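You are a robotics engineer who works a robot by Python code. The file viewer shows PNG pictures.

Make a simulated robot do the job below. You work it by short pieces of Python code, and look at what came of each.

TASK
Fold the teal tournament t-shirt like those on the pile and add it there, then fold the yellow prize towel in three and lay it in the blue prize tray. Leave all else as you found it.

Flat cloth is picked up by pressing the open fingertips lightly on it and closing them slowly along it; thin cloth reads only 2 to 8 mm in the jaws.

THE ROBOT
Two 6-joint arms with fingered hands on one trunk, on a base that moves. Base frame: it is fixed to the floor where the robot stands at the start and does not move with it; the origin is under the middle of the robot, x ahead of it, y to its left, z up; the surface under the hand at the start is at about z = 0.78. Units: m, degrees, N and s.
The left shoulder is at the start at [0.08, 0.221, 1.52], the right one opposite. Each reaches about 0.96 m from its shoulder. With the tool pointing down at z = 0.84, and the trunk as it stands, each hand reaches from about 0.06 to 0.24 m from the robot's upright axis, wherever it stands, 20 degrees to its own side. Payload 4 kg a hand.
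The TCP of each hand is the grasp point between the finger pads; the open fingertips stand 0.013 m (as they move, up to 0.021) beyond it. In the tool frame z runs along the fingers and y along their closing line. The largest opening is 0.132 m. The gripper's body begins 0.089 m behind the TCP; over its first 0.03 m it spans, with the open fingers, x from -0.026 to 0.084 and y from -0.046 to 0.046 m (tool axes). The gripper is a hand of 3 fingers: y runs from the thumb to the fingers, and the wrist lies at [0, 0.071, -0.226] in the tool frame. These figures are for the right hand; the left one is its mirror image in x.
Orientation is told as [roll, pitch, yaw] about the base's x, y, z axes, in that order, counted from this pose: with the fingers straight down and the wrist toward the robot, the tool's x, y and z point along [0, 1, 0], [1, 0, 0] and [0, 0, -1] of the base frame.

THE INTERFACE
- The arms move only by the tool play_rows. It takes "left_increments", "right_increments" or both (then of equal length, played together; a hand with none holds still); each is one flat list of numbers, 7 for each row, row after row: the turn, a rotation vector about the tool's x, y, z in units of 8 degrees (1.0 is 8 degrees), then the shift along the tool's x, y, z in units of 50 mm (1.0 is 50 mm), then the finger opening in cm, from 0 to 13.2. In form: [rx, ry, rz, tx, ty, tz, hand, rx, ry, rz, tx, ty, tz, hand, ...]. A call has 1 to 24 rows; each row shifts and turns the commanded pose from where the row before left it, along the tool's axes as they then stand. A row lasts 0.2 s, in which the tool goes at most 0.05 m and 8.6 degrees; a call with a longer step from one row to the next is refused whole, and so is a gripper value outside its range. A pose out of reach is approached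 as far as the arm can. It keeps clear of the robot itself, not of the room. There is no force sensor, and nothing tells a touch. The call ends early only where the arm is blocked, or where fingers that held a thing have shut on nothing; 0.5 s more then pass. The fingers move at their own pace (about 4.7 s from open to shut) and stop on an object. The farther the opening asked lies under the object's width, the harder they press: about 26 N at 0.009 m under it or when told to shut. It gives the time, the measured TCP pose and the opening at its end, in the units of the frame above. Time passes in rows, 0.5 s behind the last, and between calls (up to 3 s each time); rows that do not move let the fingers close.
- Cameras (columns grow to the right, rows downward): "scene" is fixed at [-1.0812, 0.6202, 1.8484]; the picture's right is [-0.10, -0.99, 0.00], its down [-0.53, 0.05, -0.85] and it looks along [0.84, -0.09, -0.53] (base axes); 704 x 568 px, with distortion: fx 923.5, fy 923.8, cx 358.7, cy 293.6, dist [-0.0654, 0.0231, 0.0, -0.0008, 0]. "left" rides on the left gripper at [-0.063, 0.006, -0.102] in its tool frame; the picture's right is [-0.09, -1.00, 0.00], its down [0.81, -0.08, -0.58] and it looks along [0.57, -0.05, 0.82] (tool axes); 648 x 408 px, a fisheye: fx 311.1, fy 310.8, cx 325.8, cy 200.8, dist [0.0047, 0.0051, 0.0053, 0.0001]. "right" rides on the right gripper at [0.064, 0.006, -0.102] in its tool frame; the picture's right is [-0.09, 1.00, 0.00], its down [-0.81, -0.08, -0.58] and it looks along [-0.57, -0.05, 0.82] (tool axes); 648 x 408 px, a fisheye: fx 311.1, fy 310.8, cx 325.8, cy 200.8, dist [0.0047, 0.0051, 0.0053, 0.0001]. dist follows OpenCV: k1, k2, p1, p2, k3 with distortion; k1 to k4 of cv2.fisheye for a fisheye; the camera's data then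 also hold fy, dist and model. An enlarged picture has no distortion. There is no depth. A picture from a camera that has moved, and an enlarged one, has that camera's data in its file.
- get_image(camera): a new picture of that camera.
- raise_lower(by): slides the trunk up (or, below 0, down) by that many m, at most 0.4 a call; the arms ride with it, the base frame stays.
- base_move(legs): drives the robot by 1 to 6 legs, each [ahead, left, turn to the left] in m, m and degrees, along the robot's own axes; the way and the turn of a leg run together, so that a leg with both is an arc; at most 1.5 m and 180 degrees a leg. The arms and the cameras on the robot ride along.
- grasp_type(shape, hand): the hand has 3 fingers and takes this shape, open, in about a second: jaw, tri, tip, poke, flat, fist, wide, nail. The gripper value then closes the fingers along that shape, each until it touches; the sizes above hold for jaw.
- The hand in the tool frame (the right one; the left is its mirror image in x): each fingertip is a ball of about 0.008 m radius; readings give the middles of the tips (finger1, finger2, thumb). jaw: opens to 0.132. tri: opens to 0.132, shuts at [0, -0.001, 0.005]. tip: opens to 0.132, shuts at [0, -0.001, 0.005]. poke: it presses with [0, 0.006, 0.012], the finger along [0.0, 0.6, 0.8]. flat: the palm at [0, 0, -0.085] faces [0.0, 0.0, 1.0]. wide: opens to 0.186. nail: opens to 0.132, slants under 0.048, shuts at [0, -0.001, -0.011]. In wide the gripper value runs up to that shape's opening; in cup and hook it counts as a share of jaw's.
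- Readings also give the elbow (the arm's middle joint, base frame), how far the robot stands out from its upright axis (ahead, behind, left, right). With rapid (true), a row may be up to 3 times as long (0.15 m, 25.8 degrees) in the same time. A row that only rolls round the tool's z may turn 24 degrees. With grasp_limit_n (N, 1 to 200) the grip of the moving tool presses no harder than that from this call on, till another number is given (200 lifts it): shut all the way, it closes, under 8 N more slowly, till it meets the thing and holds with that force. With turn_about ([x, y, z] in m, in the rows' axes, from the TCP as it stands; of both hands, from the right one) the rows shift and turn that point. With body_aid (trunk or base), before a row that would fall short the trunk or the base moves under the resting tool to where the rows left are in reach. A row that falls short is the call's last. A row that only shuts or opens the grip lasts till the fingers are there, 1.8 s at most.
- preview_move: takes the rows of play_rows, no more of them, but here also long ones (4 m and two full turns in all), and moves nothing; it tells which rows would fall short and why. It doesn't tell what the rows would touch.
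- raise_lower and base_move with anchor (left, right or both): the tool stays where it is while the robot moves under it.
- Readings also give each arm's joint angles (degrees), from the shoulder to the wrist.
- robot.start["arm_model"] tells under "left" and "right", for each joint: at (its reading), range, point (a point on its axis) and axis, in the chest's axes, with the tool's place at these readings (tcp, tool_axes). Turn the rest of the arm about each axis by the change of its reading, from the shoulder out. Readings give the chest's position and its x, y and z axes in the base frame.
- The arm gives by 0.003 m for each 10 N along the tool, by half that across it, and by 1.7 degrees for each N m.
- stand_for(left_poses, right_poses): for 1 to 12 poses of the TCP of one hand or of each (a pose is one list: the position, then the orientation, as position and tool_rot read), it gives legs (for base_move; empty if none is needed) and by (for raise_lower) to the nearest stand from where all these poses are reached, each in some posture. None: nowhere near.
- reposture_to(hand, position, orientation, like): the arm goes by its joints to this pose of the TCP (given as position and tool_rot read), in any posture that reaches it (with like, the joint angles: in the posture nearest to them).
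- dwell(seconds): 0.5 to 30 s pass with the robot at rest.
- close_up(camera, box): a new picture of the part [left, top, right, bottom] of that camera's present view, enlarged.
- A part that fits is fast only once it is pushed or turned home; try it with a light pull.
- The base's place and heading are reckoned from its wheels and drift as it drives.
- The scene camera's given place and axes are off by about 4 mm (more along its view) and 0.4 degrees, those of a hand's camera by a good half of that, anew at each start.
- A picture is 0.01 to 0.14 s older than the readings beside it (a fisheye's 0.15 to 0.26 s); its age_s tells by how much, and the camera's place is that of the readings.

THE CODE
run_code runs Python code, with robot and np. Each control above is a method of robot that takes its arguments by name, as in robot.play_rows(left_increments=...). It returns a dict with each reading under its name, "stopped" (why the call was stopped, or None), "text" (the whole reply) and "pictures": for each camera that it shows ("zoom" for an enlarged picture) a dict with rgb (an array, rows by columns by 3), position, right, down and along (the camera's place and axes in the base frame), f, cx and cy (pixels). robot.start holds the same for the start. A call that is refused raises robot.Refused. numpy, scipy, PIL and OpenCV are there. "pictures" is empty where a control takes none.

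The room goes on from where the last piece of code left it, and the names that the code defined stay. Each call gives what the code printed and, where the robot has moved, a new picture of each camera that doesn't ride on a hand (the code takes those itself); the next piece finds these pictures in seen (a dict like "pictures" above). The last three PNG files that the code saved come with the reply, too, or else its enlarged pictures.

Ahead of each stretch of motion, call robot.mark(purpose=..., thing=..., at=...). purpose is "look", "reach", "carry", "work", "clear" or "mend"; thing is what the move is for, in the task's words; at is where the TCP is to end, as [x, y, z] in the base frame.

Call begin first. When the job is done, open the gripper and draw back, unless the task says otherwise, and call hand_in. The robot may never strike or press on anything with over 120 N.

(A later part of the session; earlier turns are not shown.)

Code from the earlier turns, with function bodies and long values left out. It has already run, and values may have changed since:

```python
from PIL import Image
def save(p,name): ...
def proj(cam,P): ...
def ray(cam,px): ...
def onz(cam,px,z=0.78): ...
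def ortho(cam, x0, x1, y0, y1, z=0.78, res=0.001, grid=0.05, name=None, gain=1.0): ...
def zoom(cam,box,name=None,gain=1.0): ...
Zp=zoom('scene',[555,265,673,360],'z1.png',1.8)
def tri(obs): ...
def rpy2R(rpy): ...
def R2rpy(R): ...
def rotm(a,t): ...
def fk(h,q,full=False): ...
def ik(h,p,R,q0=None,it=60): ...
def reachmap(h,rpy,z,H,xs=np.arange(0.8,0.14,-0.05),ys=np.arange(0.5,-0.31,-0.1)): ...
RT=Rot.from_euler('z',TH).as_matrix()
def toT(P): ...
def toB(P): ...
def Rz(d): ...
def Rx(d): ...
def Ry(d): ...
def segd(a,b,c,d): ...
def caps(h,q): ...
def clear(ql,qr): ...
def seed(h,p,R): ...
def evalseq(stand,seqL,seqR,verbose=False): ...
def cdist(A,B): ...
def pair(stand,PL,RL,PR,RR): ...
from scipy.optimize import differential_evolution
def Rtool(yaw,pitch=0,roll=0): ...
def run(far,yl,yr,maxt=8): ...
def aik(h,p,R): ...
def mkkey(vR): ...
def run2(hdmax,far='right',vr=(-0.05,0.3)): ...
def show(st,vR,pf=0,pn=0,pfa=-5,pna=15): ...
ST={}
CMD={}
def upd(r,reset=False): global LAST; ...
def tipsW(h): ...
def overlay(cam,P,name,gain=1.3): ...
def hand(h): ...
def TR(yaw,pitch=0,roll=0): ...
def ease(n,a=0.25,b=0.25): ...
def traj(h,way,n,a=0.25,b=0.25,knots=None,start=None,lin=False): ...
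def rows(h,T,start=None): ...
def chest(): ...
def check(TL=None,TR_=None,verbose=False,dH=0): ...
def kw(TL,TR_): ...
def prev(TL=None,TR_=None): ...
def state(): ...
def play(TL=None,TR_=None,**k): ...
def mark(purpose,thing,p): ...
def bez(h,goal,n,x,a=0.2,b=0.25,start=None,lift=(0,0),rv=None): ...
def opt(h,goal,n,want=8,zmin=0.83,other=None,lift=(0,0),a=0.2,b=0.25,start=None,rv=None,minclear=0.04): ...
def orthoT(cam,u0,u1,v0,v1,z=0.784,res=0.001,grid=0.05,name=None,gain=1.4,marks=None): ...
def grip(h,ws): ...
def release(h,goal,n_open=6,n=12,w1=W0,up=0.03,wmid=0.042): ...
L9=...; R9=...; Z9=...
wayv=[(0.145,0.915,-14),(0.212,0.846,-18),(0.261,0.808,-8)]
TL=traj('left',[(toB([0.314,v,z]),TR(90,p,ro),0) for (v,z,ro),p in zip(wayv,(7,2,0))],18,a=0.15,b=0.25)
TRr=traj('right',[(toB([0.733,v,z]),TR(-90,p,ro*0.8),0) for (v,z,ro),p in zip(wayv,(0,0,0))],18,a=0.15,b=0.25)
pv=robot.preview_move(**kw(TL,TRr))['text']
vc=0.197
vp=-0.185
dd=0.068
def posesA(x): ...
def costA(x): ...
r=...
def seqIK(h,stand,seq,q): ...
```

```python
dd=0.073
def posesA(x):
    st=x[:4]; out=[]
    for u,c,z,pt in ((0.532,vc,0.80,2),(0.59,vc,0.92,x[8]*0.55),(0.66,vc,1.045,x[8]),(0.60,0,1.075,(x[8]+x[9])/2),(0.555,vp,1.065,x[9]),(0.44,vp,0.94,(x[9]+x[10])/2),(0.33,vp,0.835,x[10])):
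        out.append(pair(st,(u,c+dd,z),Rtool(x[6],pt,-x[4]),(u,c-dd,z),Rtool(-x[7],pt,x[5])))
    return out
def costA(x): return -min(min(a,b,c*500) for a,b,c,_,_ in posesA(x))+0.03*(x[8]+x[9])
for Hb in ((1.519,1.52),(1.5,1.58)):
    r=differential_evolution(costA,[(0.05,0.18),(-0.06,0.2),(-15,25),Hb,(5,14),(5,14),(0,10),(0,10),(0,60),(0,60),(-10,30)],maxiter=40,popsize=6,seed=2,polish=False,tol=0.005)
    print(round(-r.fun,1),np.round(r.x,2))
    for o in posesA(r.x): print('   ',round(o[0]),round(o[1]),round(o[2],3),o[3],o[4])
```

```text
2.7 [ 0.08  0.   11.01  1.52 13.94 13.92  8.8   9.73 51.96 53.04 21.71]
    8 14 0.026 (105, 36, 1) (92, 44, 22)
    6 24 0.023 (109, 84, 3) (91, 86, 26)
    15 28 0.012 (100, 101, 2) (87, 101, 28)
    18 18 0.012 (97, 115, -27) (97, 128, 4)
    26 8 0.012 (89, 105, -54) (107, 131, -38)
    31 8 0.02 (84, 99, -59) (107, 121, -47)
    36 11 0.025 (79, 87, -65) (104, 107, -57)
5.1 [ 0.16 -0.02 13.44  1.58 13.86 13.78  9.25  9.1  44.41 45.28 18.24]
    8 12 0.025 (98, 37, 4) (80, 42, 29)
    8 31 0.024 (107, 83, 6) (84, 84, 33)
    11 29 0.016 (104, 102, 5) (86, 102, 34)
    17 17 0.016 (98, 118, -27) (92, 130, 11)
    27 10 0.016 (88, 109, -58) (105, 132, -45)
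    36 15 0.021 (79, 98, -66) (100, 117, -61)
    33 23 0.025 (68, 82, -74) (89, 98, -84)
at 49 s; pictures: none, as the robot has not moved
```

```python
W1=0.066
TL=release('left',(toB([0.44,0.30,0.875]),TR(62,0,-5),W1),n=13,w1=W1,up=0.04,wmid=0.046)
TRr=release('right',(toB([0.63,0.15,0.885]),TR(-62,0,5),W1),n=13,w1=W1,up=0.04,wmid=0.046)
check(TL,TRr)
for t in np.linspace(0,1,5):
    st=np.array([0.092,0.117,40,1.52])*(1-t)+np.array([0.08,0,11,1.52])*t
    o=pair(st,(0.44,0.30,0.875),Rtool(62,0,-5),(0.63,0.15,0.885),Rtool(-62,0,5)); print(round(o[0]),round(o[1]),round(o[2],3),o[3],o[4])
pv=robot.preview_move(**kw(TL,TRr))['text']; print(pv)
if 'would fall short' not in pv:
    mark('clear','teal tournament t-shirt',TL[-1][0])
    play(TL,TRr)
    L11=hand('left'); R11=hand('right'); save(L11,'z2.png'); save(R11,'z3.png')
    Z11=zoom('scene',[340,220,590,420],'z1.png',1.4)
```

```text
left margin [31 31 31 31 31 31 31 30 28 26 23 20 17 14 11  9  8  8  8] maxstep mm/deg 21 4.1 qend [ -34.   13.   71.   39. -107.   60.]
right margin [47 47 47 47 47 47 49 52 50 47 43 38 34 29 25 21 18 16 15] maxstep mm/deg 23 4.3 qend [  29.   -1.   91.   43. -100.   76.]
clear [223 223 223 223 223 223 221 216 209 197 190 186 186 190 167 147 135 128 126]
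8 15 0.126 (107, 70, -34) (100, 90, -29)
5 21 0.126 (110, 75, -24) (94, 84, -15)
2 26 0.126 (113, 79, -13) (89, 76, -2)
-1 31 0.126 (116, 83, -1) (84, 65, 9)
-5 20 0.126 (120, 85, 12) (79, 50, 19)
every row is in reach
left fingertips at the last pose, as now bent (base frame): [[0.395, 0.374, 0.872], [0.373, 0.382, 0.871], [0.38, 0.366, 0.876]]
right fingertips at the last pose, as now bent (base frame): [[0.611, 0.256, 0.882], [0.592, 0.241, 0.881], [0.59, 0.263, 0.886]]
left T [0.4407 0.299  0.8751] err mm [ 0.7 -1.   0.1] rot err [0.1 0.  0.2] w 0.0655 tips [[-0.0117, 0.0416, 0.0045], [0.0121, 0.0397, 0.0044], [0.0002, -0.0417, 0.0038]]
right T [0.6313 0.1493 0.8855] err mm [ 1.3 -0.7  0.5] rot err [ 0.3  0.1 -0.3] w 0.0655 tips [[0.0117, 0.0414, 0.0051], [-0.0122, 0.0403, 0.005], [-0.0004, -0.0418, 0.0043]]
t 54.8 H 1.5199 stopped None
at 55 s; pictures: scene, z2.png, z3.png, z1.png
```

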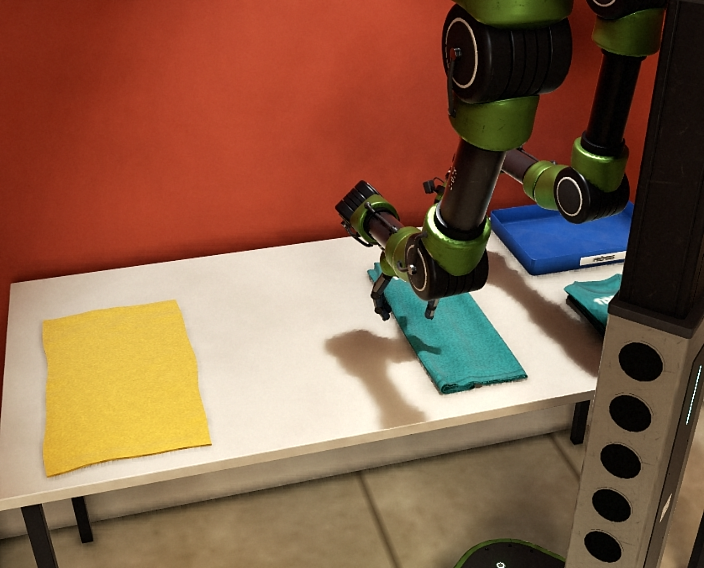

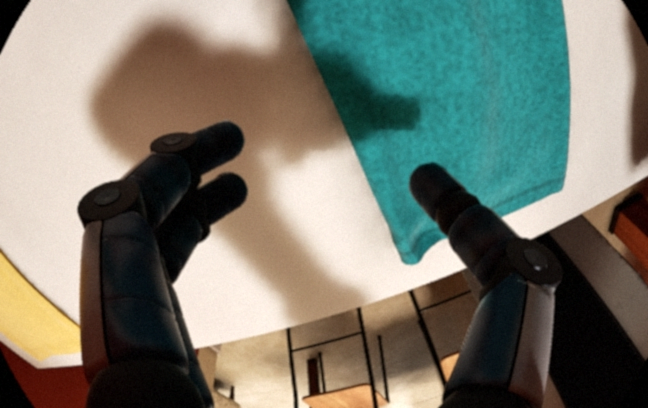

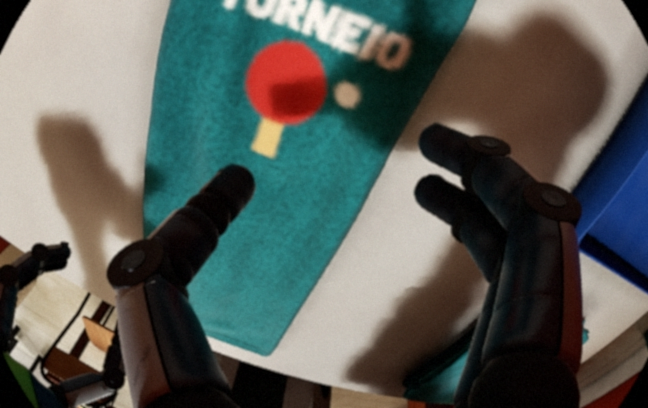

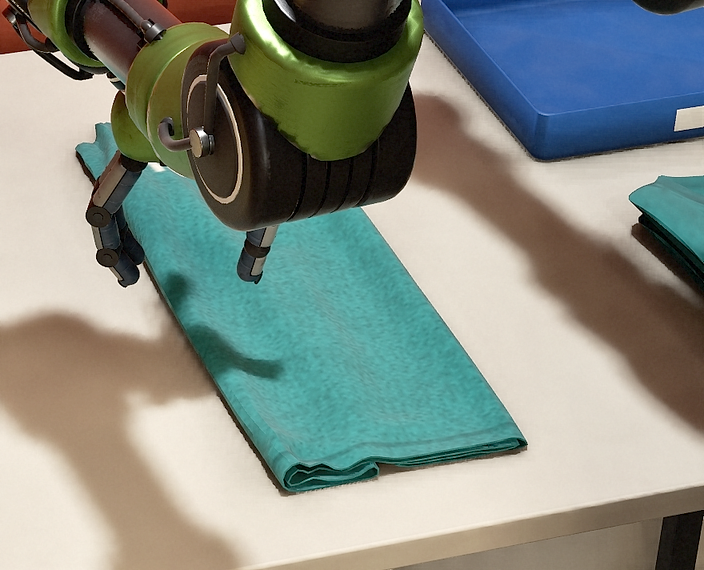

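```python
a=orthoT(L11,0.24,0.82,0.04,0.36,res=0.0008,z=0.79); b=orthoT(R11,0.24,0.82,0.04,0.36,res=0.0008,z=0.79); c=orthoT(Z11,0.24,0.82,0.04,0.36,res=0.0008,z=0.79,gain=1.1)
Image.fromarray(np.hstack([a,b,c])).save('z1.png')
```

```text
at 55 s; pictures: z1.png
```

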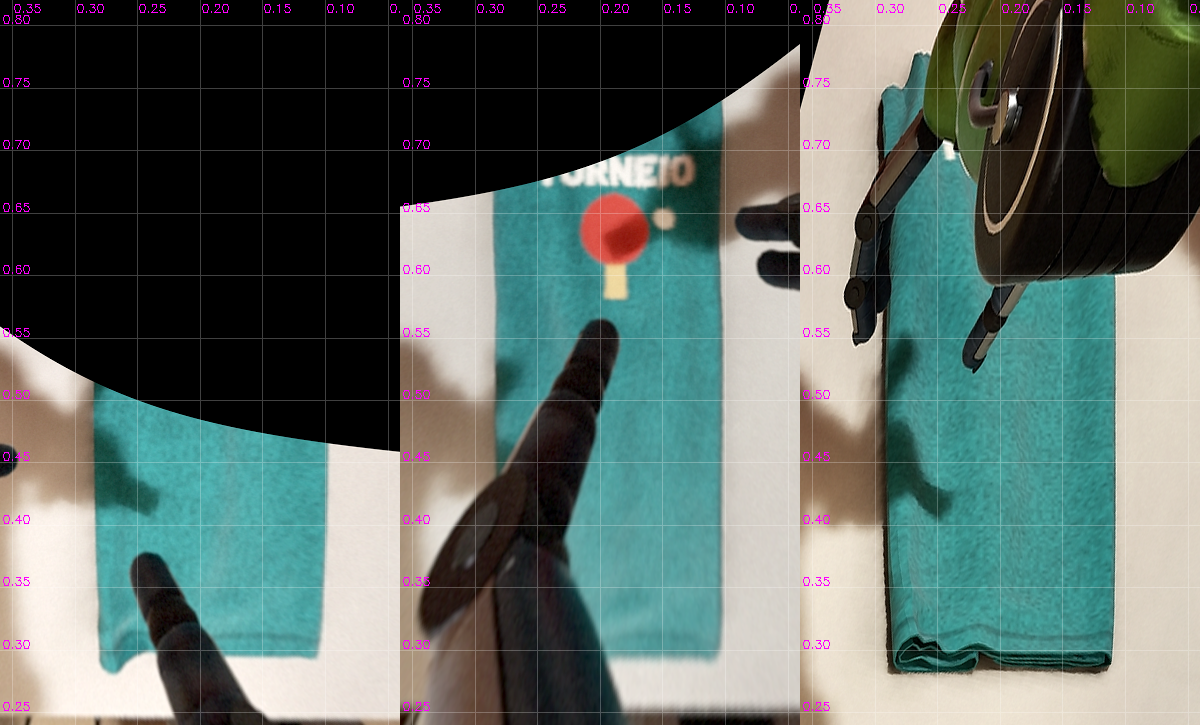

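```python
def anch(pl,Rl,pr,Rr,s1=(0.08,0,11,1.52)):
    out=[]
    for t in np.linspace(0,1,5):
        st=np.array([0.092,0.117,40,1.52])*(1-t)+np.array(s1)*t
        o=pair(st,pl,Rl,pr,Rr); out.append((round(o[0]),round(o[1]),round(o[2],3)))
    print(out)
for yl,pl_,ro in ((45,5,-10),(30,12,-10),(20,15,-12),(62,12,0)):
    for z in (0.85,0.865):
        print(yl,pl_,ro,z,end=' '); anch((0.52,0.28,z),Rtool(yl,pl_,ro),(0.545,0.115,z),Rtool(-35,5,12))
```

```text
45 5 -10 0.85 [(7, 7, np.float64(0.069)), (12, 13, np.float64(0.069)), (8, 17, np.float64(0.069)), (4, 21, np.float64(0.069)), (1, 25, np.float64(0.069))]
45 5 -10 0.865 [(12, 5, np.float64(0.069)), (9, 11, np.float64(0.069)), (5, 15, np.float64(0.069)), (2, 19, np.float64(0.069)), (-2, 23, np.float64(0.069))]
30 12 -10 0.85 [(15, 7, np.float64(0.065)), (11, 13, np.float64(0.065)), (8, 17, np.float64(0.065)), (5, 21, np.float64(0.065)), (2, 25, np.float64(0.065))]
30 12 -10 0.865 [(12, 5, np.float64(0.065)), (9, 11, np.float64(0.065)), (5, 15, np.float64(0.065)), (2, 19, np.float64(0.065)), (0, 23, np.float64(0.065))]
20 15 -12 0.85 [(15, 7, np.float64(0.07)), (11, 13, np.float64(0.07)), (8, 17, np.float64(0.07)), (6, 21, np.float64(0.07)), (3, 25, np.float64(0.07))]
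20 15 -12 0.865 [(12, 5, np.float64(0.07)), (8, 11, np.float64(0.07)), (6, 15, np.float64(0.07)), (3, 19, np.float64(0.07)), (1, 23, np.float64(0.07))]
62 12 0 0.85 [(26, 7, np.float64(0.067)), (23, 13, np.float64(0.067)), (20, 17, np.float64(0.067)), (17, 21, np.float64(0.067)), (13, 25, np.float64(0.067))]
62 12 0 0.865 [(24, 5, np.float64(0.067)), (21, 11, np.float64(0.067)), (17, 15, np.float64(0.067)), (14, 19, np.float64(0.067)), (11, 23, np.float64(0.067))]
at 55 s; pictures: none, as the robot has not moved
```

```python
gl=((0.52,0.28,0.858),Rtool(52,11,-4)); gr=((0.585,0.122,0.862),Rtool(-48,4,9))
anch(gl[0],gl[1],gr[0],gr[1])
TL=traj('left',[(toB(gl[0]),RT@gl[1],W1)],6); TRr=traj('right',[(toB(gr[0]),RT@gr[1],W1)],6)
check(TL,TRr)
pv=robot.preview_move(**kw(TL,TRr))['text']; print(pv)
def leg_to(u,v,hd):
    x,y,th=ST['robot x, y, heading']; g=toB([u,v,0])[:2]; dth=hd+10-th
    d=Rz(th).T[:2,:2]@(g-[x,y]); t=np.radians(dth)
    if abs(t)>1e-6: d=Rz(-dth/2)[:2,:2]@d*(t/2)/np.sin(t/2)
    return [float(d[0]),float(d[1]),float(dth)]
if 'would fall short' not in pv:
    mark('reach','teal tournament t-shirt',toB([0.532,0.268,0.80]))
    play(TL,TRr)
    lg=leg_to(0.08,0.0,11); print(lg)
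    r=robot.base_move(legs=[lg],anchor='both'); upd(r); print(r['text']); state()
    print(toT(ST['robot x, y, heading'][:2]+[0]))
    L12=hand('left'); R12=hand('right'); save(L12,'z2.png'); save(R12,'z3.png')
```

```text
[(20, 11, np.float64(0.084)), (16, 16, np.float64(0.084)), (13, 21, np.float64(0.084)), (10, 26, np.float64(0.084)), (7, 30, np.float64(0.084))]
left margin [ 9 11 13 16 18 19] maxstep mm/deg 18 3.2 qend [-38.  22.  57.  34. -96.  45.]
right margin [15 14 13 12 11 11] maxstep mm/deg 12 3.2 qend [  33.   -8.   94.   41. -104.   56.]
clear [121 107  96  88  86  84]
every row is in reach
left fingertips at the last pose, as now bent (base frame): [[0.494, 0.396, 0.858], [0.473, 0.406, 0.853], [0.446, 0.328, 0.852]]
right fingertips at the last pose, as now bent (base frame): [[0.596, 0.206, 0.856], [0.58, 0.188, 0.852], [0.523, 0.248, 0.861]]
left T [0.5199 0.2794 0.8574] err mm [-0.1 -0.6 -0.6] rot err [-0.   0.5 -0. ] w 0.0655 tips [[-0.0117, 0.0416, 0.0045], [0.0121, 0.0397, 0.0044], [0.0002, -0.0417, 0.0038]]
right T [0.5861 0.1212 0.8621] err mm [ 1.1 -0.8  0.1] rot err [ 0.3  0.2 -0.1] w 0.0655 tips [[0.0117, 0.0414, 0.0051], [-0.0122, 0.0403, 0.005], [-0.0004, -0.0418, 0.0043]]
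t 56.4 H 1.5199 stopped None
[-0.06198944492570335, -0.10167407875052703, -29.0]
time: 61.2
left_position: [0.462, 0.3712, 0.8578]
left_tool_rot: [-11.2, -3.6, 62.9]
left_gripper_width: 0.0655
left_shape: jaw
left_fingertips: [[-0.0117, 0.0416, 0.0045], [0.0121, 0.0397, 0.0044], [0.0002, -0.0417, 0.0038]]
left_joint angles: [5.7, 6.2, 0.0, 79.0, 29.8, -108.8, 35.5]
left_elbow: [0.145, 0.288, 1.151]
right_position: [0.5549, 0.2274, 0.8623]
right_tool_rot: [8.8, 3.9, -37.7]
right_gripper_width: 0.0656
right_shape: jaw
right_fingertips: [[0.0117, 0.0414, 0.0051], [-0.0122, 0.0403, 0.005], [-0.0004, -0.0418, 0.0043]]
right_joint angles: [-18.8, 16.5, 0.0, 64.7, 44.7, -85.5, 69.3]
right_elbow: [0.345, -0.068, 1.171]
trunk travel left (down, up): [-0.773, 0.067]
robot x, y, heading: [0.0821, 0.014, 21.4]
stands out: [0.59, 0.29, 0.32, 0.31]
chest position: [0.084, 0.0201, 1.5199]
chest axes: [[0.9324, 0.3613, -0.0026], [-0.3613, 0.9324, -0.0007], [0.0021, 0.0016, 1.0]]
left T [0.5194 0.2853 0.8578] err mm [-0.6  5.3 -0.2] rot err [ 0.  -0.1  0.2] w 0.0655 tips [[-0.0117, 0.0416, 0.0045], [0.0121, 0.0397, 0.0044], [0.0002, -0.0417, 0.0038]]
right T [0.586  0.1276 0.8623] err mm [1.  5.6 0.3] rot err [-0.2  0.   0.3] w 0.0656 tips [[0.0117, 0.0414, 0.0051], [-0.0122, 0.0403, 0.005], [-0.0004, -0.0418, 0.0043]]
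t 61.2 H 1.5199 stopped None
[ 0.0833 -0.0005  0.    ]
at 61 s; pictures: scene, z2.png, z3.png
```

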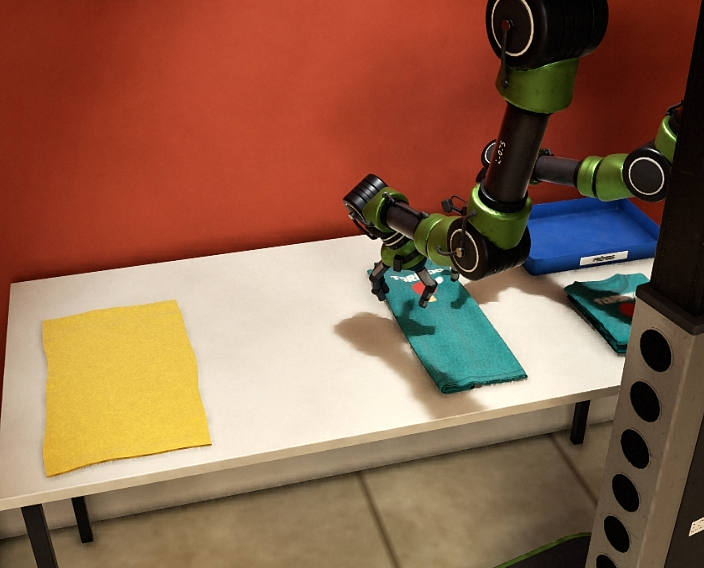

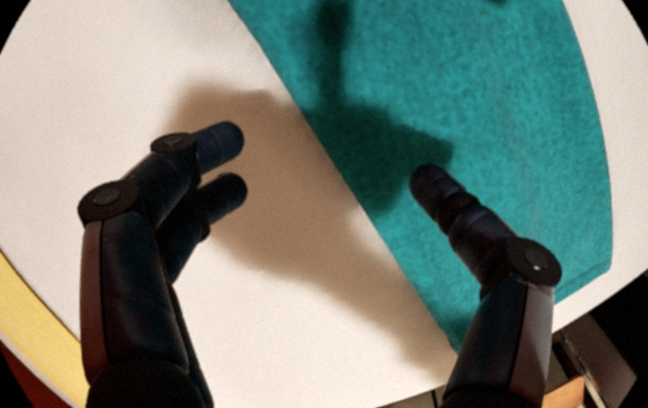

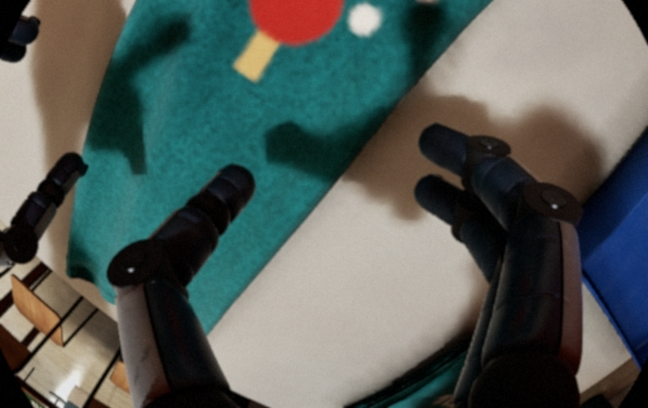

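```python
upd(LAST,True)
a=orthoT(L12,0.24,0.72,0.04,0.36,res=0.0007,z=0.79); b=orthoT(R12,0.24,0.72,0.04,0.36,res=0.0007,z=0.79)
Image.fromarray(np.hstack([a,b])).save('z1.png')
Z12=zoom('scene',[340,220,590,420])
overlay(Z12,np.r_[tipsW('left'),tipsW('right')],'z2.png')
vc=0.197
RL=TR(9,2.5,-13); RR=TR(-9,2.5,13)
for R_ in (RL,RR):
    print((np.array([[0.012,0.041,0.005],[-0.012,0.041,0.005],[0,-0.042,0.005]])@(RT.T@R_).T).round(4))
TL=traj('left',[(toB([0.529,vc+0.078,0.83]),TR(22,6,-11),W1),(toB([0.532,vc+0.072,0.803]),RL,W1)],11,b=0.5,knots=[0,0.68,1])
TRr=traj('right',[(toB([0.54,vc-0.076,0.83]),TR(-20,3,12),W1),(toB([0.532,vc-0.072,0.803]),RR,W1)],11,b=0.5,knots=[0,0.68,1])
check(TL,TRr)
pv=robot.preview_move(**kw(TL,TRr))['text']; print(pv)
```

```text
[[ 0.0388  0.0171 -0.0073]
 [ 0.0426 -0.006  -0.0018]
 [-0.0412 -0.0079 -0.0052]]
[[ 0.0426  0.006  -0.0018]
 [ 0.0388 -0.0171 -0.0073]
 [-0.0412  0.0079 -0.0052]]
left margin [6 5 3 2 2 2 3 4 6 7 7] maxstep mm/deg 9 6.4 qend [   0.   23.   44.    9. -108.   -8.]
right margin [29 28 25 23 22 21 20 21 21 22 22] maxstep mm/deg 12 5.8 qend [-23.  20.  50.  34. -93.  33.]
clear [81 74 63 52 43 35 30 25 22 21 20]
every row is in reach
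left fingertips at the last pose, as now bent (base frame): [[0.52, 0.357, 0.802], [0.512, 0.379, 0.796], [0.438, 0.341, 0.799]]
right fingertips at the last pose, as now bent (base frame): [[0.543, 0.227, 0.801], [0.543, 0.204, 0.796], [0.46, 0.215, 0.799]]
at 61 s; pictures: scene, z1.png, z2.png
```

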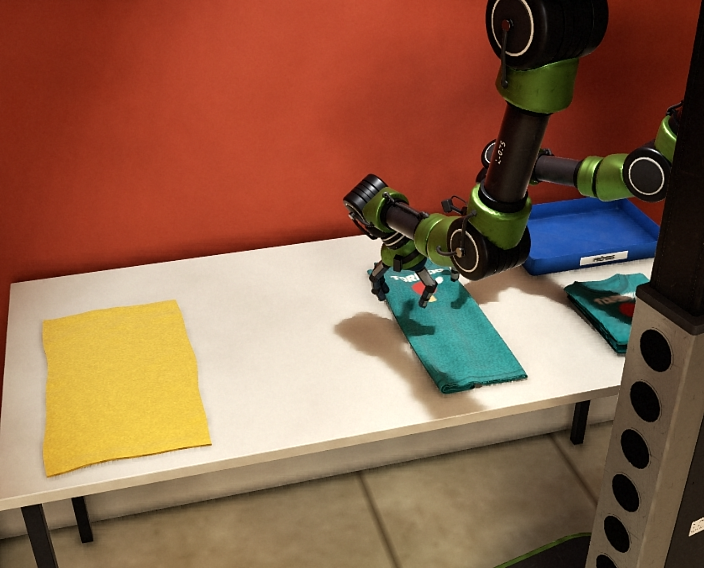

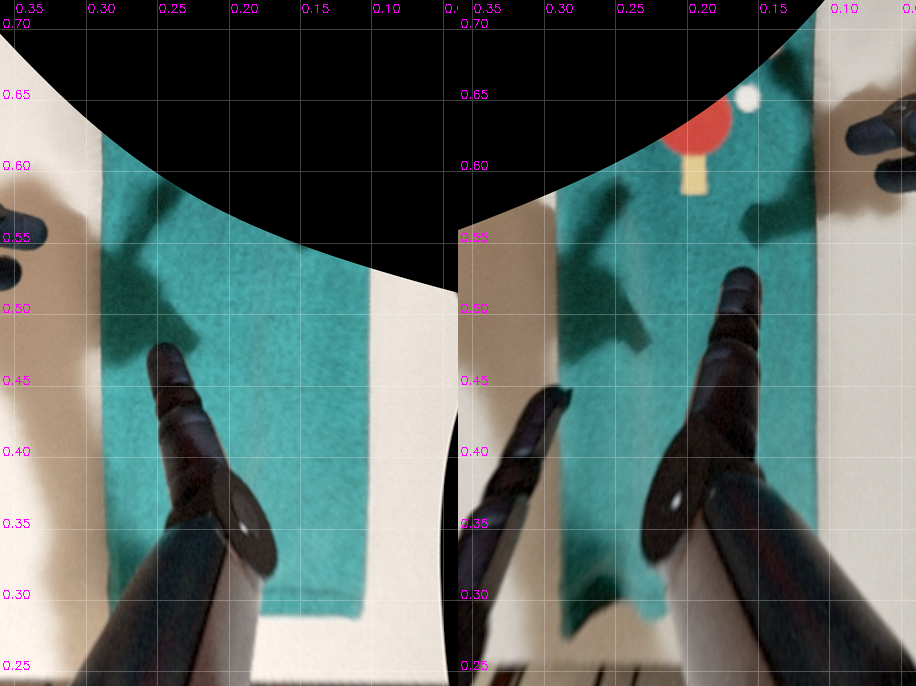

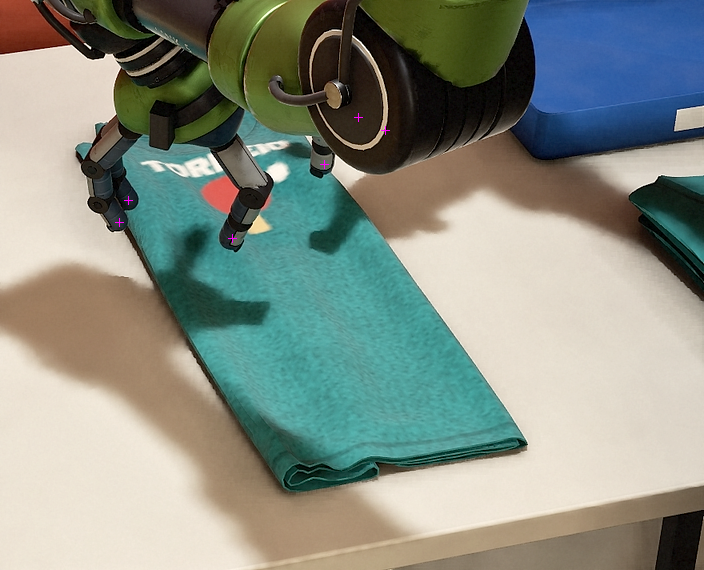

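```python
vc=0.198; dd=0.066
RL=TR(9,3.2,-14); RR=TR(-7,3.2,14)
TL=traj('left',[(toB([0.529,vc+dd+0.007,0.828]),TR(24,7,-11),W1),(toB([0.532,vc+dd,0.798]),RL,W1)],12,b=0.5,knots=[0,0.68,1])
TRr=traj('right',[(toB([0.538,vc-dd-0.004,0.828]),TR(-18,3,13),W1),(toB([0.532,vc-dd,0.798]),RR,W1)],12,b=0.5,knots=[0,0.68,1])
check(TL,TRr)
pv=robot.preview_move(**kw(TL,TRr))['text']; print(pv)
if 'would fall short' not in pv:
    mark('reach','teal tournament t-shirt',TL[-1][0])
    play(TL,TRr)
    L13=hand('left'); R13=hand('right'); overlay(L13,tipsW('left'),'z2.png',1.6); overlay(R13,tipsW('right'),'z3.png',1.6)
    Z13=zoom('scene',[360,190,530,350],'z1.png',1.4)
```

```text
left margin [6 5 4 3 3 3 3 4 6 7 8 9] maxstep mm/deg 9 5.5 qend [   0.   23.   43.   10. -106.   -8.]
right margin [29 28 26 24 23 21 21 21 22 23 23 24] maxstep mm/deg 12 5.8 qend [-24.  20.  47.  34. -91.  31.]
clear [81 73 61 49 38 30 24 19 16 13 12 11]
every row is in reach
left fingertips at the last pose, as now bent (base frame): [[0.521, 0.353, 0.797], [0.513, 0.374, 0.792], [0.439, 0.336, 0.794]]
right fingertips at the last pose, as now bent (base frame): [[0.542, 0.236, 0.797], [0.542, 0.212, 0.791], [0.459, 0.22, 0.793]]
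left T [0.5316 0.2641 0.7989] err mm [-0.4  0.1  0.9] rot err [ 0.2 -0.1 -0. ] w 0.0658 tips [[-0.0117, 0.0416, 0.0045], [0.0122, 0.0409, 0.0053], [0.0002, -0.0417, 0.0038]]
right T [0.5317 0.1323 0.7991] err mm [-0.3  0.3  1.1] rot err [-0.1 -0.  -0.3] w 0.0656 tips [[0.0117, 0.0414, 0.0051], [-0.0122, 0.0403, 0.005], [-0.0004, -0.0418, 0.0043]]
t 64.1 H 1.52 stopped None
at 64 s; pictures: scene, z2.png, z3.png, z1.png
```

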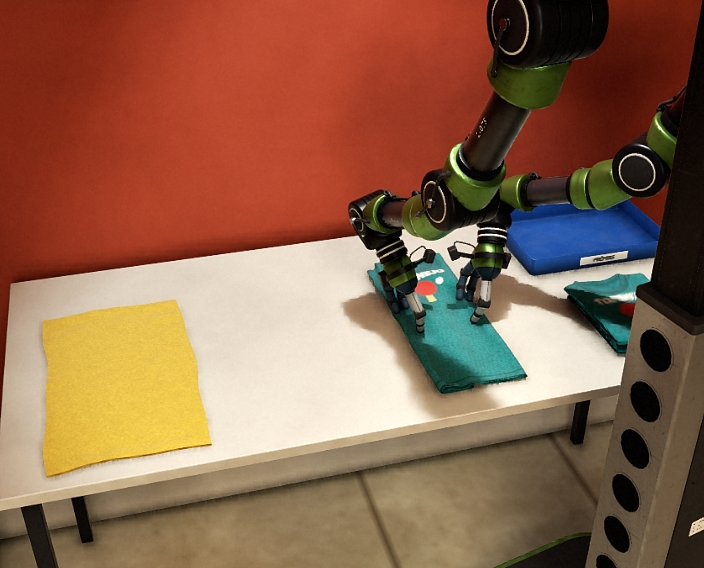

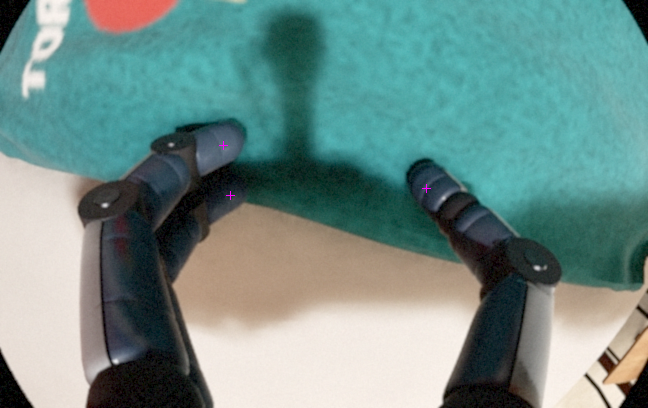

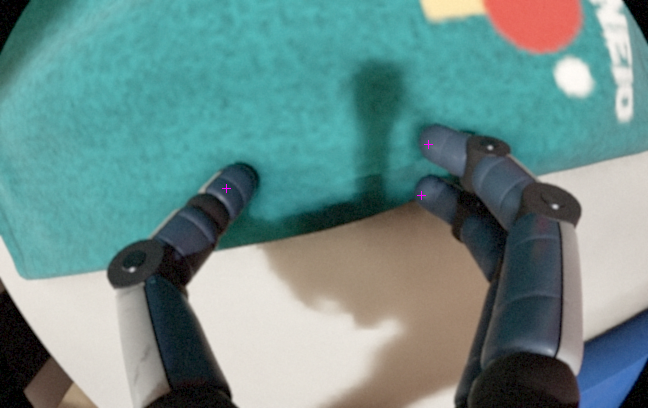

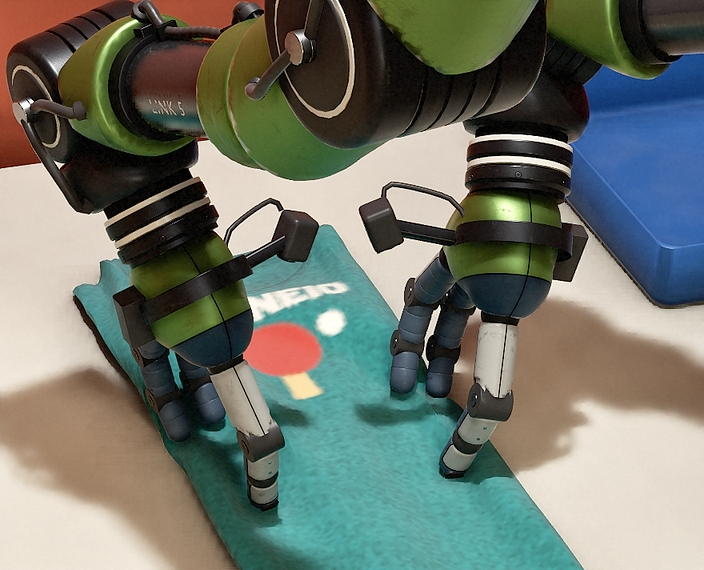

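```python
RL=TR(9,3.0,-12); RR=TR(-7,3.0,12)
pl=toB([0.532,vc+dd,0.7962]); pr=toB([0.532,vc-dd,0.7962])
ws=[W1,W1,0.061,0.056,0.051,0.046,0.041,0.036,0.031,0.026,0.021,0,0,0]
TL=[(pl,RL,w) for w in ws]; TRr=[(pr,RR,w) for w in ws]
pv=robot.preview_move(**kw(TL,TRr))['text']; print(pv)
if 'would fall short' not in pv:
    mark('work','teal tournament t-shirt',pl)
    play(TL,TRr)
    L14=hand('left'); R14=hand('right'); overlay(L14,tipsW('left'),'z2.png',1.6); overlay(R14,tipsW('right'),'z3.png',1.6)
    Z14=zoom('scene',[365,260,535,400],'z1.png',1.5)
```

```text
every row is in reach
left fingertips at the last pose, as now bent (base frame): [[0.521, 0.353, 0.795], [0.514, 0.375, 0.79], [0.439, 0.336, 0.792]]
right fingertips at the last pose, as now bent (base frame): [[0.542, 0.236, 0.795], [0.542, 0.212, 0.79], [0.459, 0.22, 0.791]]
left T [0.5321 0.264  0.7971] err mm [0.1 0.  0.9] rot err [-0.  -0.2  0.2] w 0.0166 tips [[-0.0119, 0.0111, 0.0024], [0.0119, 0.0111, 0.0035], [0.0001, -0.0093, 0.0005]]
right T [0.5319 0.132  0.797 ] err mm [-0.1  0.   0.8] rot err [ 0.  -0.1 -0. ] w 0.0154 tips [[0.0114, 0.0102, 0.0035], [-0.0126, 0.0109, 0.003], [-0.0001, -0.0091, 0.0007]]
t 68.9 H 1.5199 stopped None
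at 69 s; pictures: scene, z2.png, z3.png, z1.png
```

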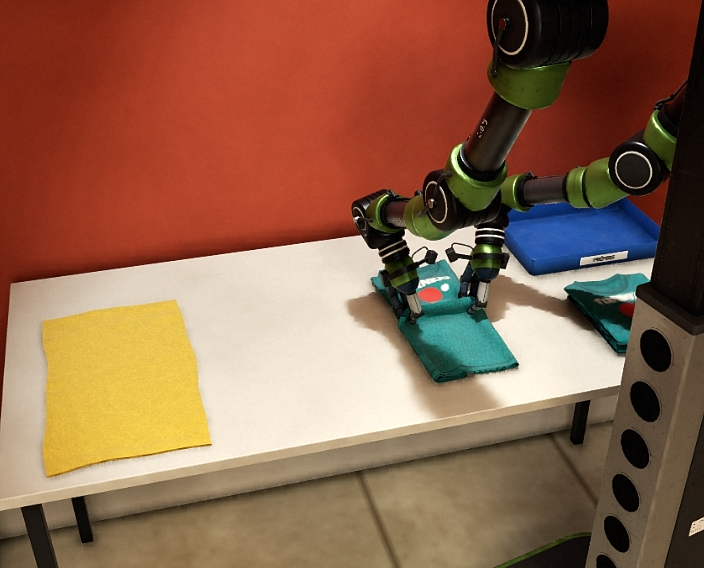

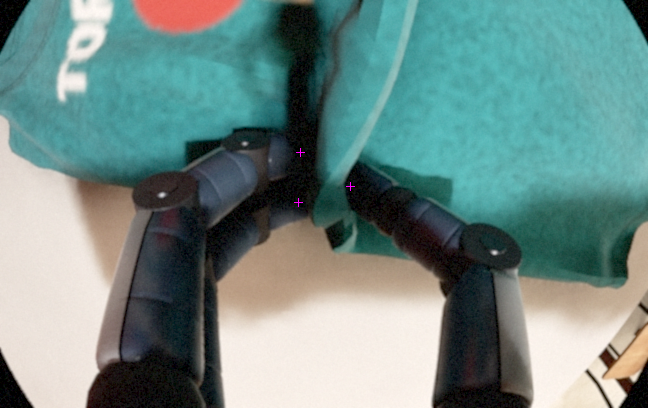

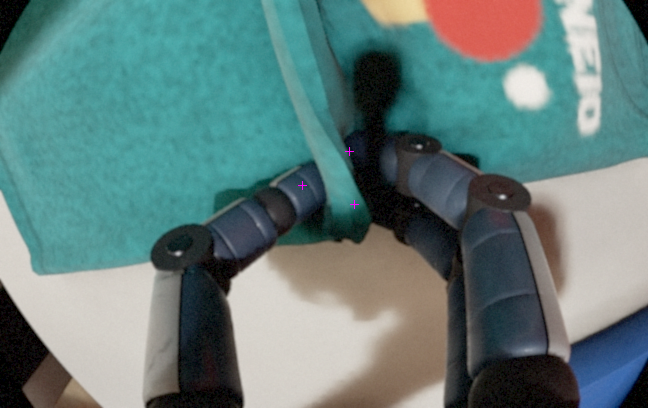

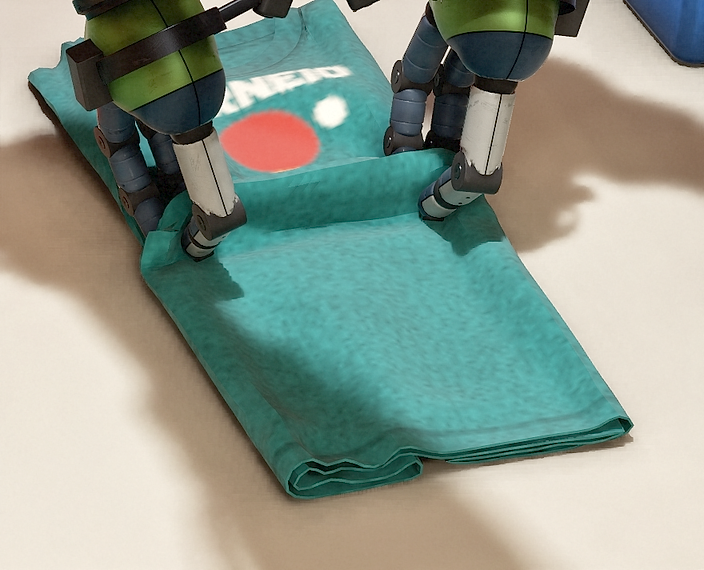

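```python
GL=RT.T@CMD['left'][1]; GR=RT.T@CMD['right'][1]
def both(way,n,dd,GL,GR,w=0,**k):
    # way: (u,v,z,pitch,yaw) of the pair's middle
    WL=[];WR=[]
    for u,v,z,pt,yw in way:
        M=Rz(yw)@Ry(-pt); c=np.array([u,v,z])
        WL.append((toB(c+M@[0,dd,0]),RT@M@GL,w)); WR.append((toB(c-M@[0,dd,0]),RT@M@GR,w))
    P=np.array([(CMD['left'][0]+CMD['right'][0])/2]+[toB(x[:3]) for x in way]); d=np.r_[0,np.cumsum(np.linalg.norm(np.diff(P,axis=0),axis=1)+1e-4)]
    return traj('left',WL,n,knots=d/d[-1],**k),traj('right',WR,n,knots=d/d[-1],**k)
TL,TRr=both([(0.572,vc,0.86,10,0),(0.625,vc-0.005,0.95,28,0),(0.665,vc-0.02,1.068,48,0)],18,dd,GL,GR,a=0.25,b=0.25)
check(TL,TRr)
pv=robot.preview_move(**kw(TL,TRr))['text']; print(pv)
if 'would fall short' not in pv:
    mark('work','teal tournament t-shirt',TL[-1][0])
    play(TL,TRr)
    L15=hand('left'); R15=hand('right'); save(L15,'z2.png'); save(R15,'z3.png')
    Z15=zoom('scene',[300,100,540,340],'z1.png',1.5)
```

```text
left margin [9 8 7 5 4 3 3 3 4 5 5 6 7 8 8 9 9 9] maxstep mm/deg 23 3.9 qend [  -2.    9.  104.   17. -106.   -5.]
right margin [23 23 22 20 19 18 18 17 17 17 17 17 17 17 17 17 17 17] maxstep mm/deg 23 3.9 qend [-26.   9. 105.   5. -98.  36.]
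clear [3 3 3 3 3 3 3 3 3 3 3 3 3 3 3 3 3 3]
every row is in reach
left fingertips at the last pose, as now bent (base frame): [[0.623, 0.346, 1.078], [0.62, 0.369, 1.072], [0.607, 0.352, 1.062]]
right fingertips at the last pose, as now bent (base frame): [[0.641, 0.236, 1.077], [0.648, 0.214, 1.072], [0.63, 0.225, 1.061]]
left T [0.6647 0.2424 1.0687] err mm [-0.3 -1.6  0.7] rot err [-0.1 -0.1  0.1] w 0.0142 tips [[-0.0119, 0.0111, 0.004], [0.0116, 0.0108, 0.0035], [-0.0001, -0.0083, -0.0002]]
right T [0.6647 0.1109 1.0688] err mm [-0.3 -1.1  0.8] rot err [ 0.   0.  -0.1] w 0.0146 tips [[0.0119, 0.0112, 0.0033], [-0.0119, 0.0122, 0.0031], [-0.0001, -0.0077, 0.0004]]
t 73.9 H 1.5199 stopped None
at 75 s; pictures: scene, z2.png, z3.png, z1.png
```

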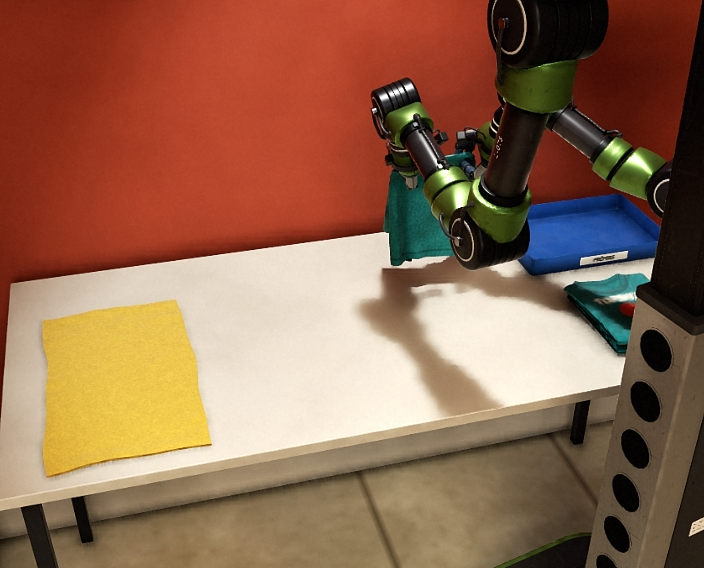

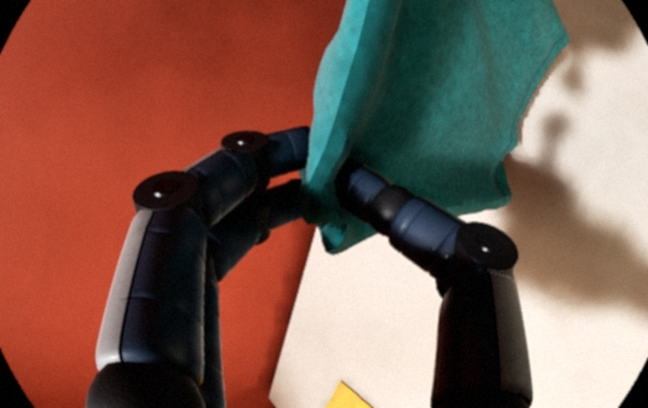

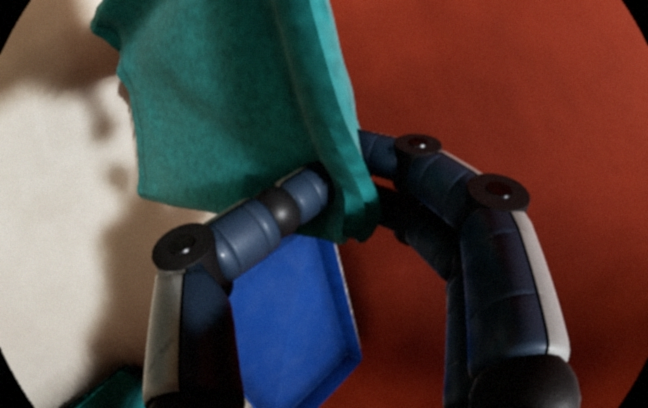

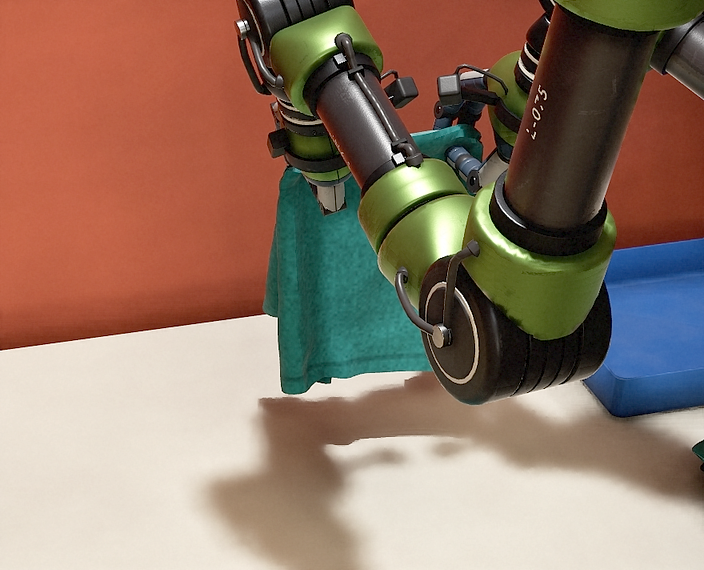

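```python
Z15b=zoom('scene',[365,160,475,290],'z1.png',1.7)
P,e=tri([(Z15,(283,392)),(L15,(510,205)),(R15,(95,28))]); print('hem L',toT(P),e)
P,e=tri([(L15,(568,42)),(R15,(140,197))]); print('hem R',toT(P),e)
w=ray(Z15,(263,310))[0]; p=Z15['position']
for v in (0.26,0.28,0.30,0.32):
    t=(v-toT(p)[1])/toT(w)[1]; print(toT(p+w*t))
Zl=zoom('left',[400,0,648,260],'z2.png',1.7); Zr_=zoom('right',[0,0,260,260],'z3.png',1.7)
```

```text
hem L [0.64   0.2623 0.8566] [array([10.3,  3.9]), array([-8.5,  1. ]), array([-3.1, -3.7])]
hem R [0.6338 0.0964 0.8558] [array([-2.4, -1.2]), array([-2.4,  0.8])]
[0.741  0.26   0.8911]
[0.6779 0.28   0.9266]
[0.6149 0.3    0.9622]
[0.5518 0.32   0.9977]
at 75 s; pictures: z1.png, z2.png, z3.png
```

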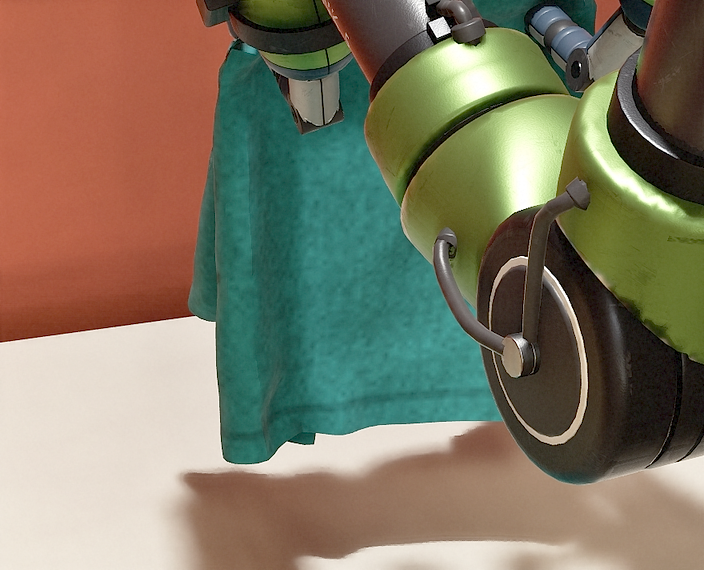

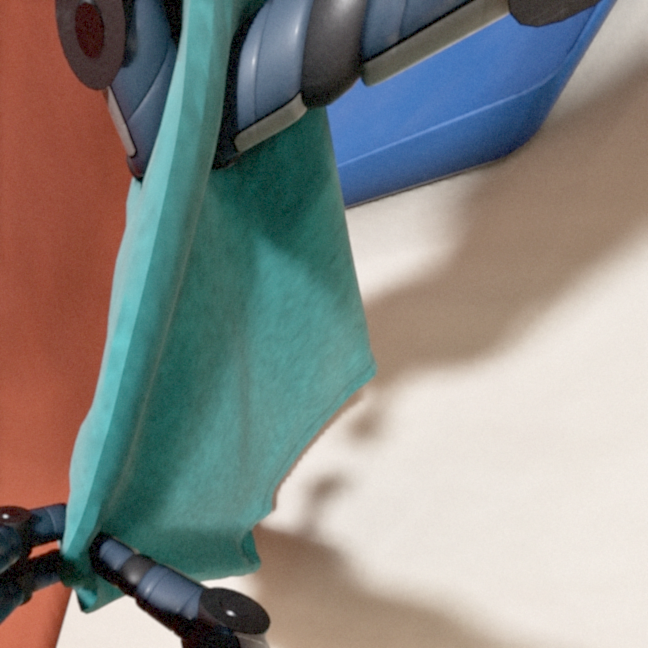

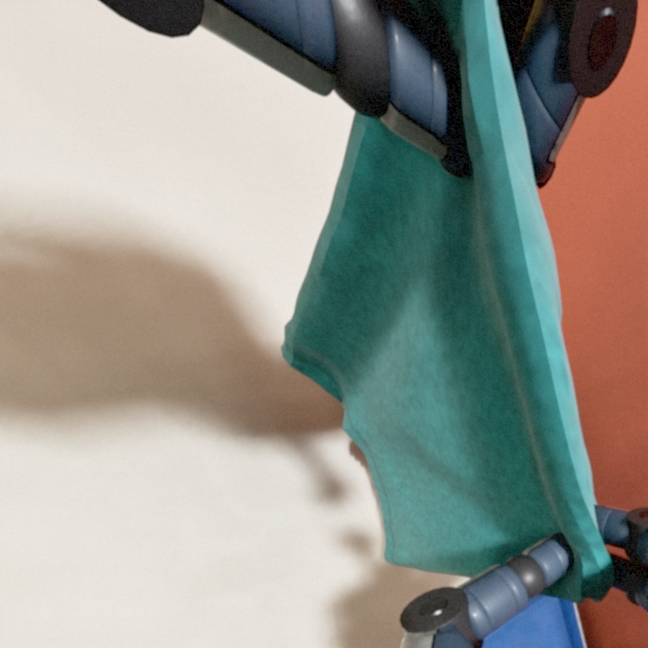

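```python
TL,TRr=both([(0.615,0.0,1.075,50,1),(0.563,-0.174,1.05,50,3)],20,dd,GL,GR,a=0.3,b=0.4)
check(TL,TRr)
pv=robot.preview_move(**kw(TL,TRr))['text']; print(pv)
if 'would fall short' not in pv:
    mark('carry','teal tournament t-shirt',TL[-1][0])
    play(TL,TRr)
    L16=hand('left'); R16=hand('right'); save(L16,'z2.png'); save(R16,'z3.png')
    Z16=zoom('scene',[480,130,704,380],'z1.png',1.5)
```

```text
left margin [ 9 10 10 10 11 12 13 14 15 16 17 18 19 20 21 22 23 23 24 24] maxstep mm/deg 28 0.3 qend [-55.   8. 103.   2. -91.  45.]
right margin [17 17 16 16 15 15 14 14 14 14 13 12 12 11 11 10 10 10  9  9] maxstep mm/deg 28 0.3 qend [  35.  -18.  129.   19. -106.  -24.]
clear [3 3 3 3 3 3 3 3 3 3 3 3 3 3 3 3 3 3 3 3]
every row is in reach
left fingertips at the last pose, as now bent (base frame): [[0.582, -0.019, 1.06], [0.578, 0.004, 1.053], [0.566, -0.013, 1.044]]
right fingertips at the last pose, as now bent (base frame): [[0.605, -0.127, 1.06], [0.613, -0.149, 1.054], [0.594, -0.14, 1.044]]
left T [ 0.56   -0.11    1.0506] err mm [ 0.5 -1.9  0.6] rot err [ 0.1  0.1 -0. ] w 0.0142 tips [[-0.0119, 0.0111, 0.004], [0.0121, 0.0116, 0.0039], [-0.0001, -0.0083, -0.0002]]
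right T [ 0.5657 -0.2419  1.0501] err mm [-0.8 -2.   0.1] rot err [ 0.1  0.2 -0.1] w 0.0145 tips [[0.0119, 0.0112, 0.0033], [-0.0119, 0.0122, 0.0031], [-0.0001, -0.0077, 0.0004]]
t 80.1 H 1.5199 stopped None
at 80 s; pictures: scene, z2.png, z3.png, z1.png
```

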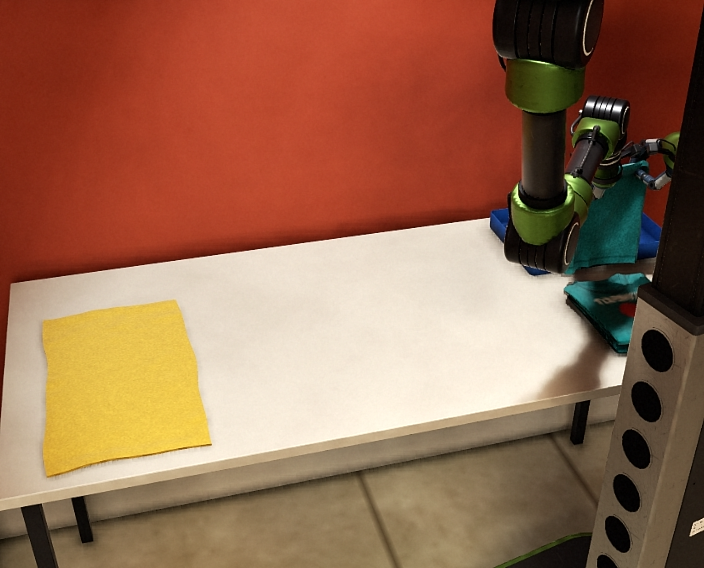

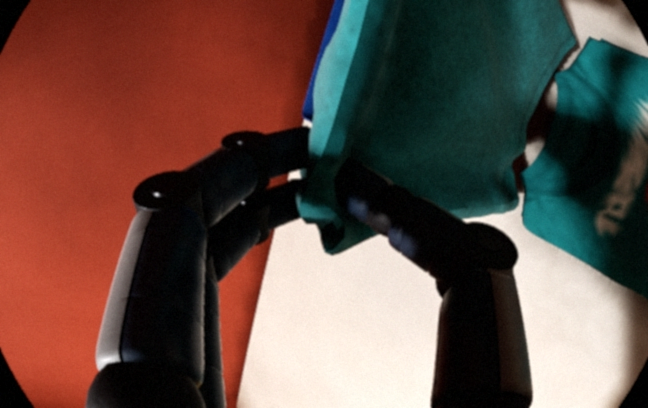

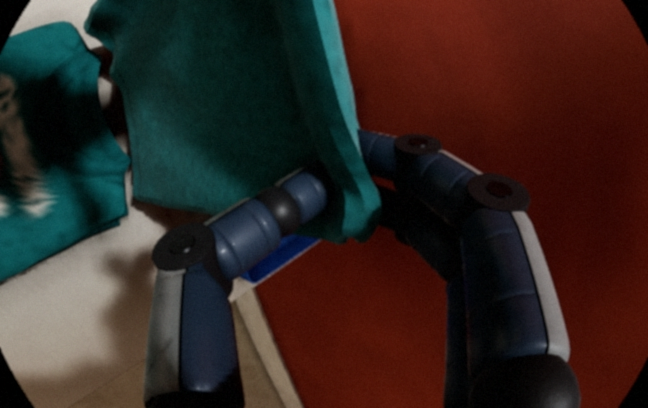

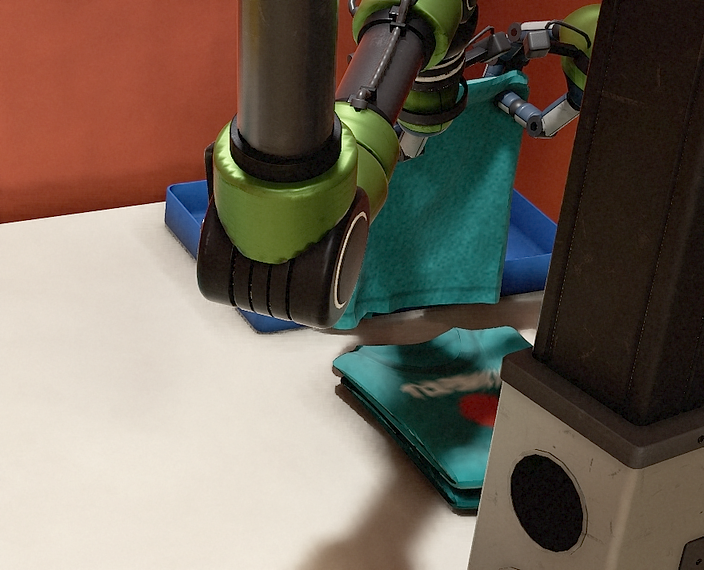

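```python
for nm,obs in (('hem R',[(L16,(575,46)),(R16,(134,198))]),('hem R s',[(Z16,(499,302)),(R16,(134,198)),(L16,(575,46))]),('hem L',[(L16,(517,207)),(R16,(86,28))]),
  ('pile FL',[(L16,(524,226)),(Zp,(52,148))]),('pile FR',[(L16,(590,39)),(R16,(126,216))]),('pile colR',[(L16,(555,72)),(R16,(131,167))]),('pile colL',[(L16,(524,170)),(R16,(100,55))])):
    P,e=tri(obs); print(nm,toT(P),np.round(e,1).ravel())
a=orthoT(L16,0.30,0.62,-0.32,-0.03,res=0.0006,z=0.811,gain=1.8); b=orthoT(R16,0.30,0.62,-0.32,-0.03,res=0.0006,z=0.811,gain=1.8)
Image.fromarray(np.hstack([a,b])).save('z1.png')
```

```text
hem R [ 0.5381 -0.2572  0.828 ] [-2.6 -1.4 -2.7  0.7]
hem R s [ 0.5352 -0.2536  0.8435] [-0.6  0.2 -3.1 -0.3 -2.  -3.1]
hem L [ 0.528  -0.1001  0.8542] [-2.7 -2.  -3.5  0.4]
pile FL [ 0.5173 -0.0772  0.814 ] [-2.6  1.1  7.6  3.2]
pile FR [ 0.5266 -0.2717  0.8199] [-1.7 -0.8 -1.6  0.5]
pile colR [ 0.5513 -0.2308  0.8074] [-0.9 -0.4 -0.9  0.3]
pile colL [ 0.5326 -0.1328  0.8748] [-2.5 -1.7 -3.   0.5]
at 80 s; pictures: z1.png
```

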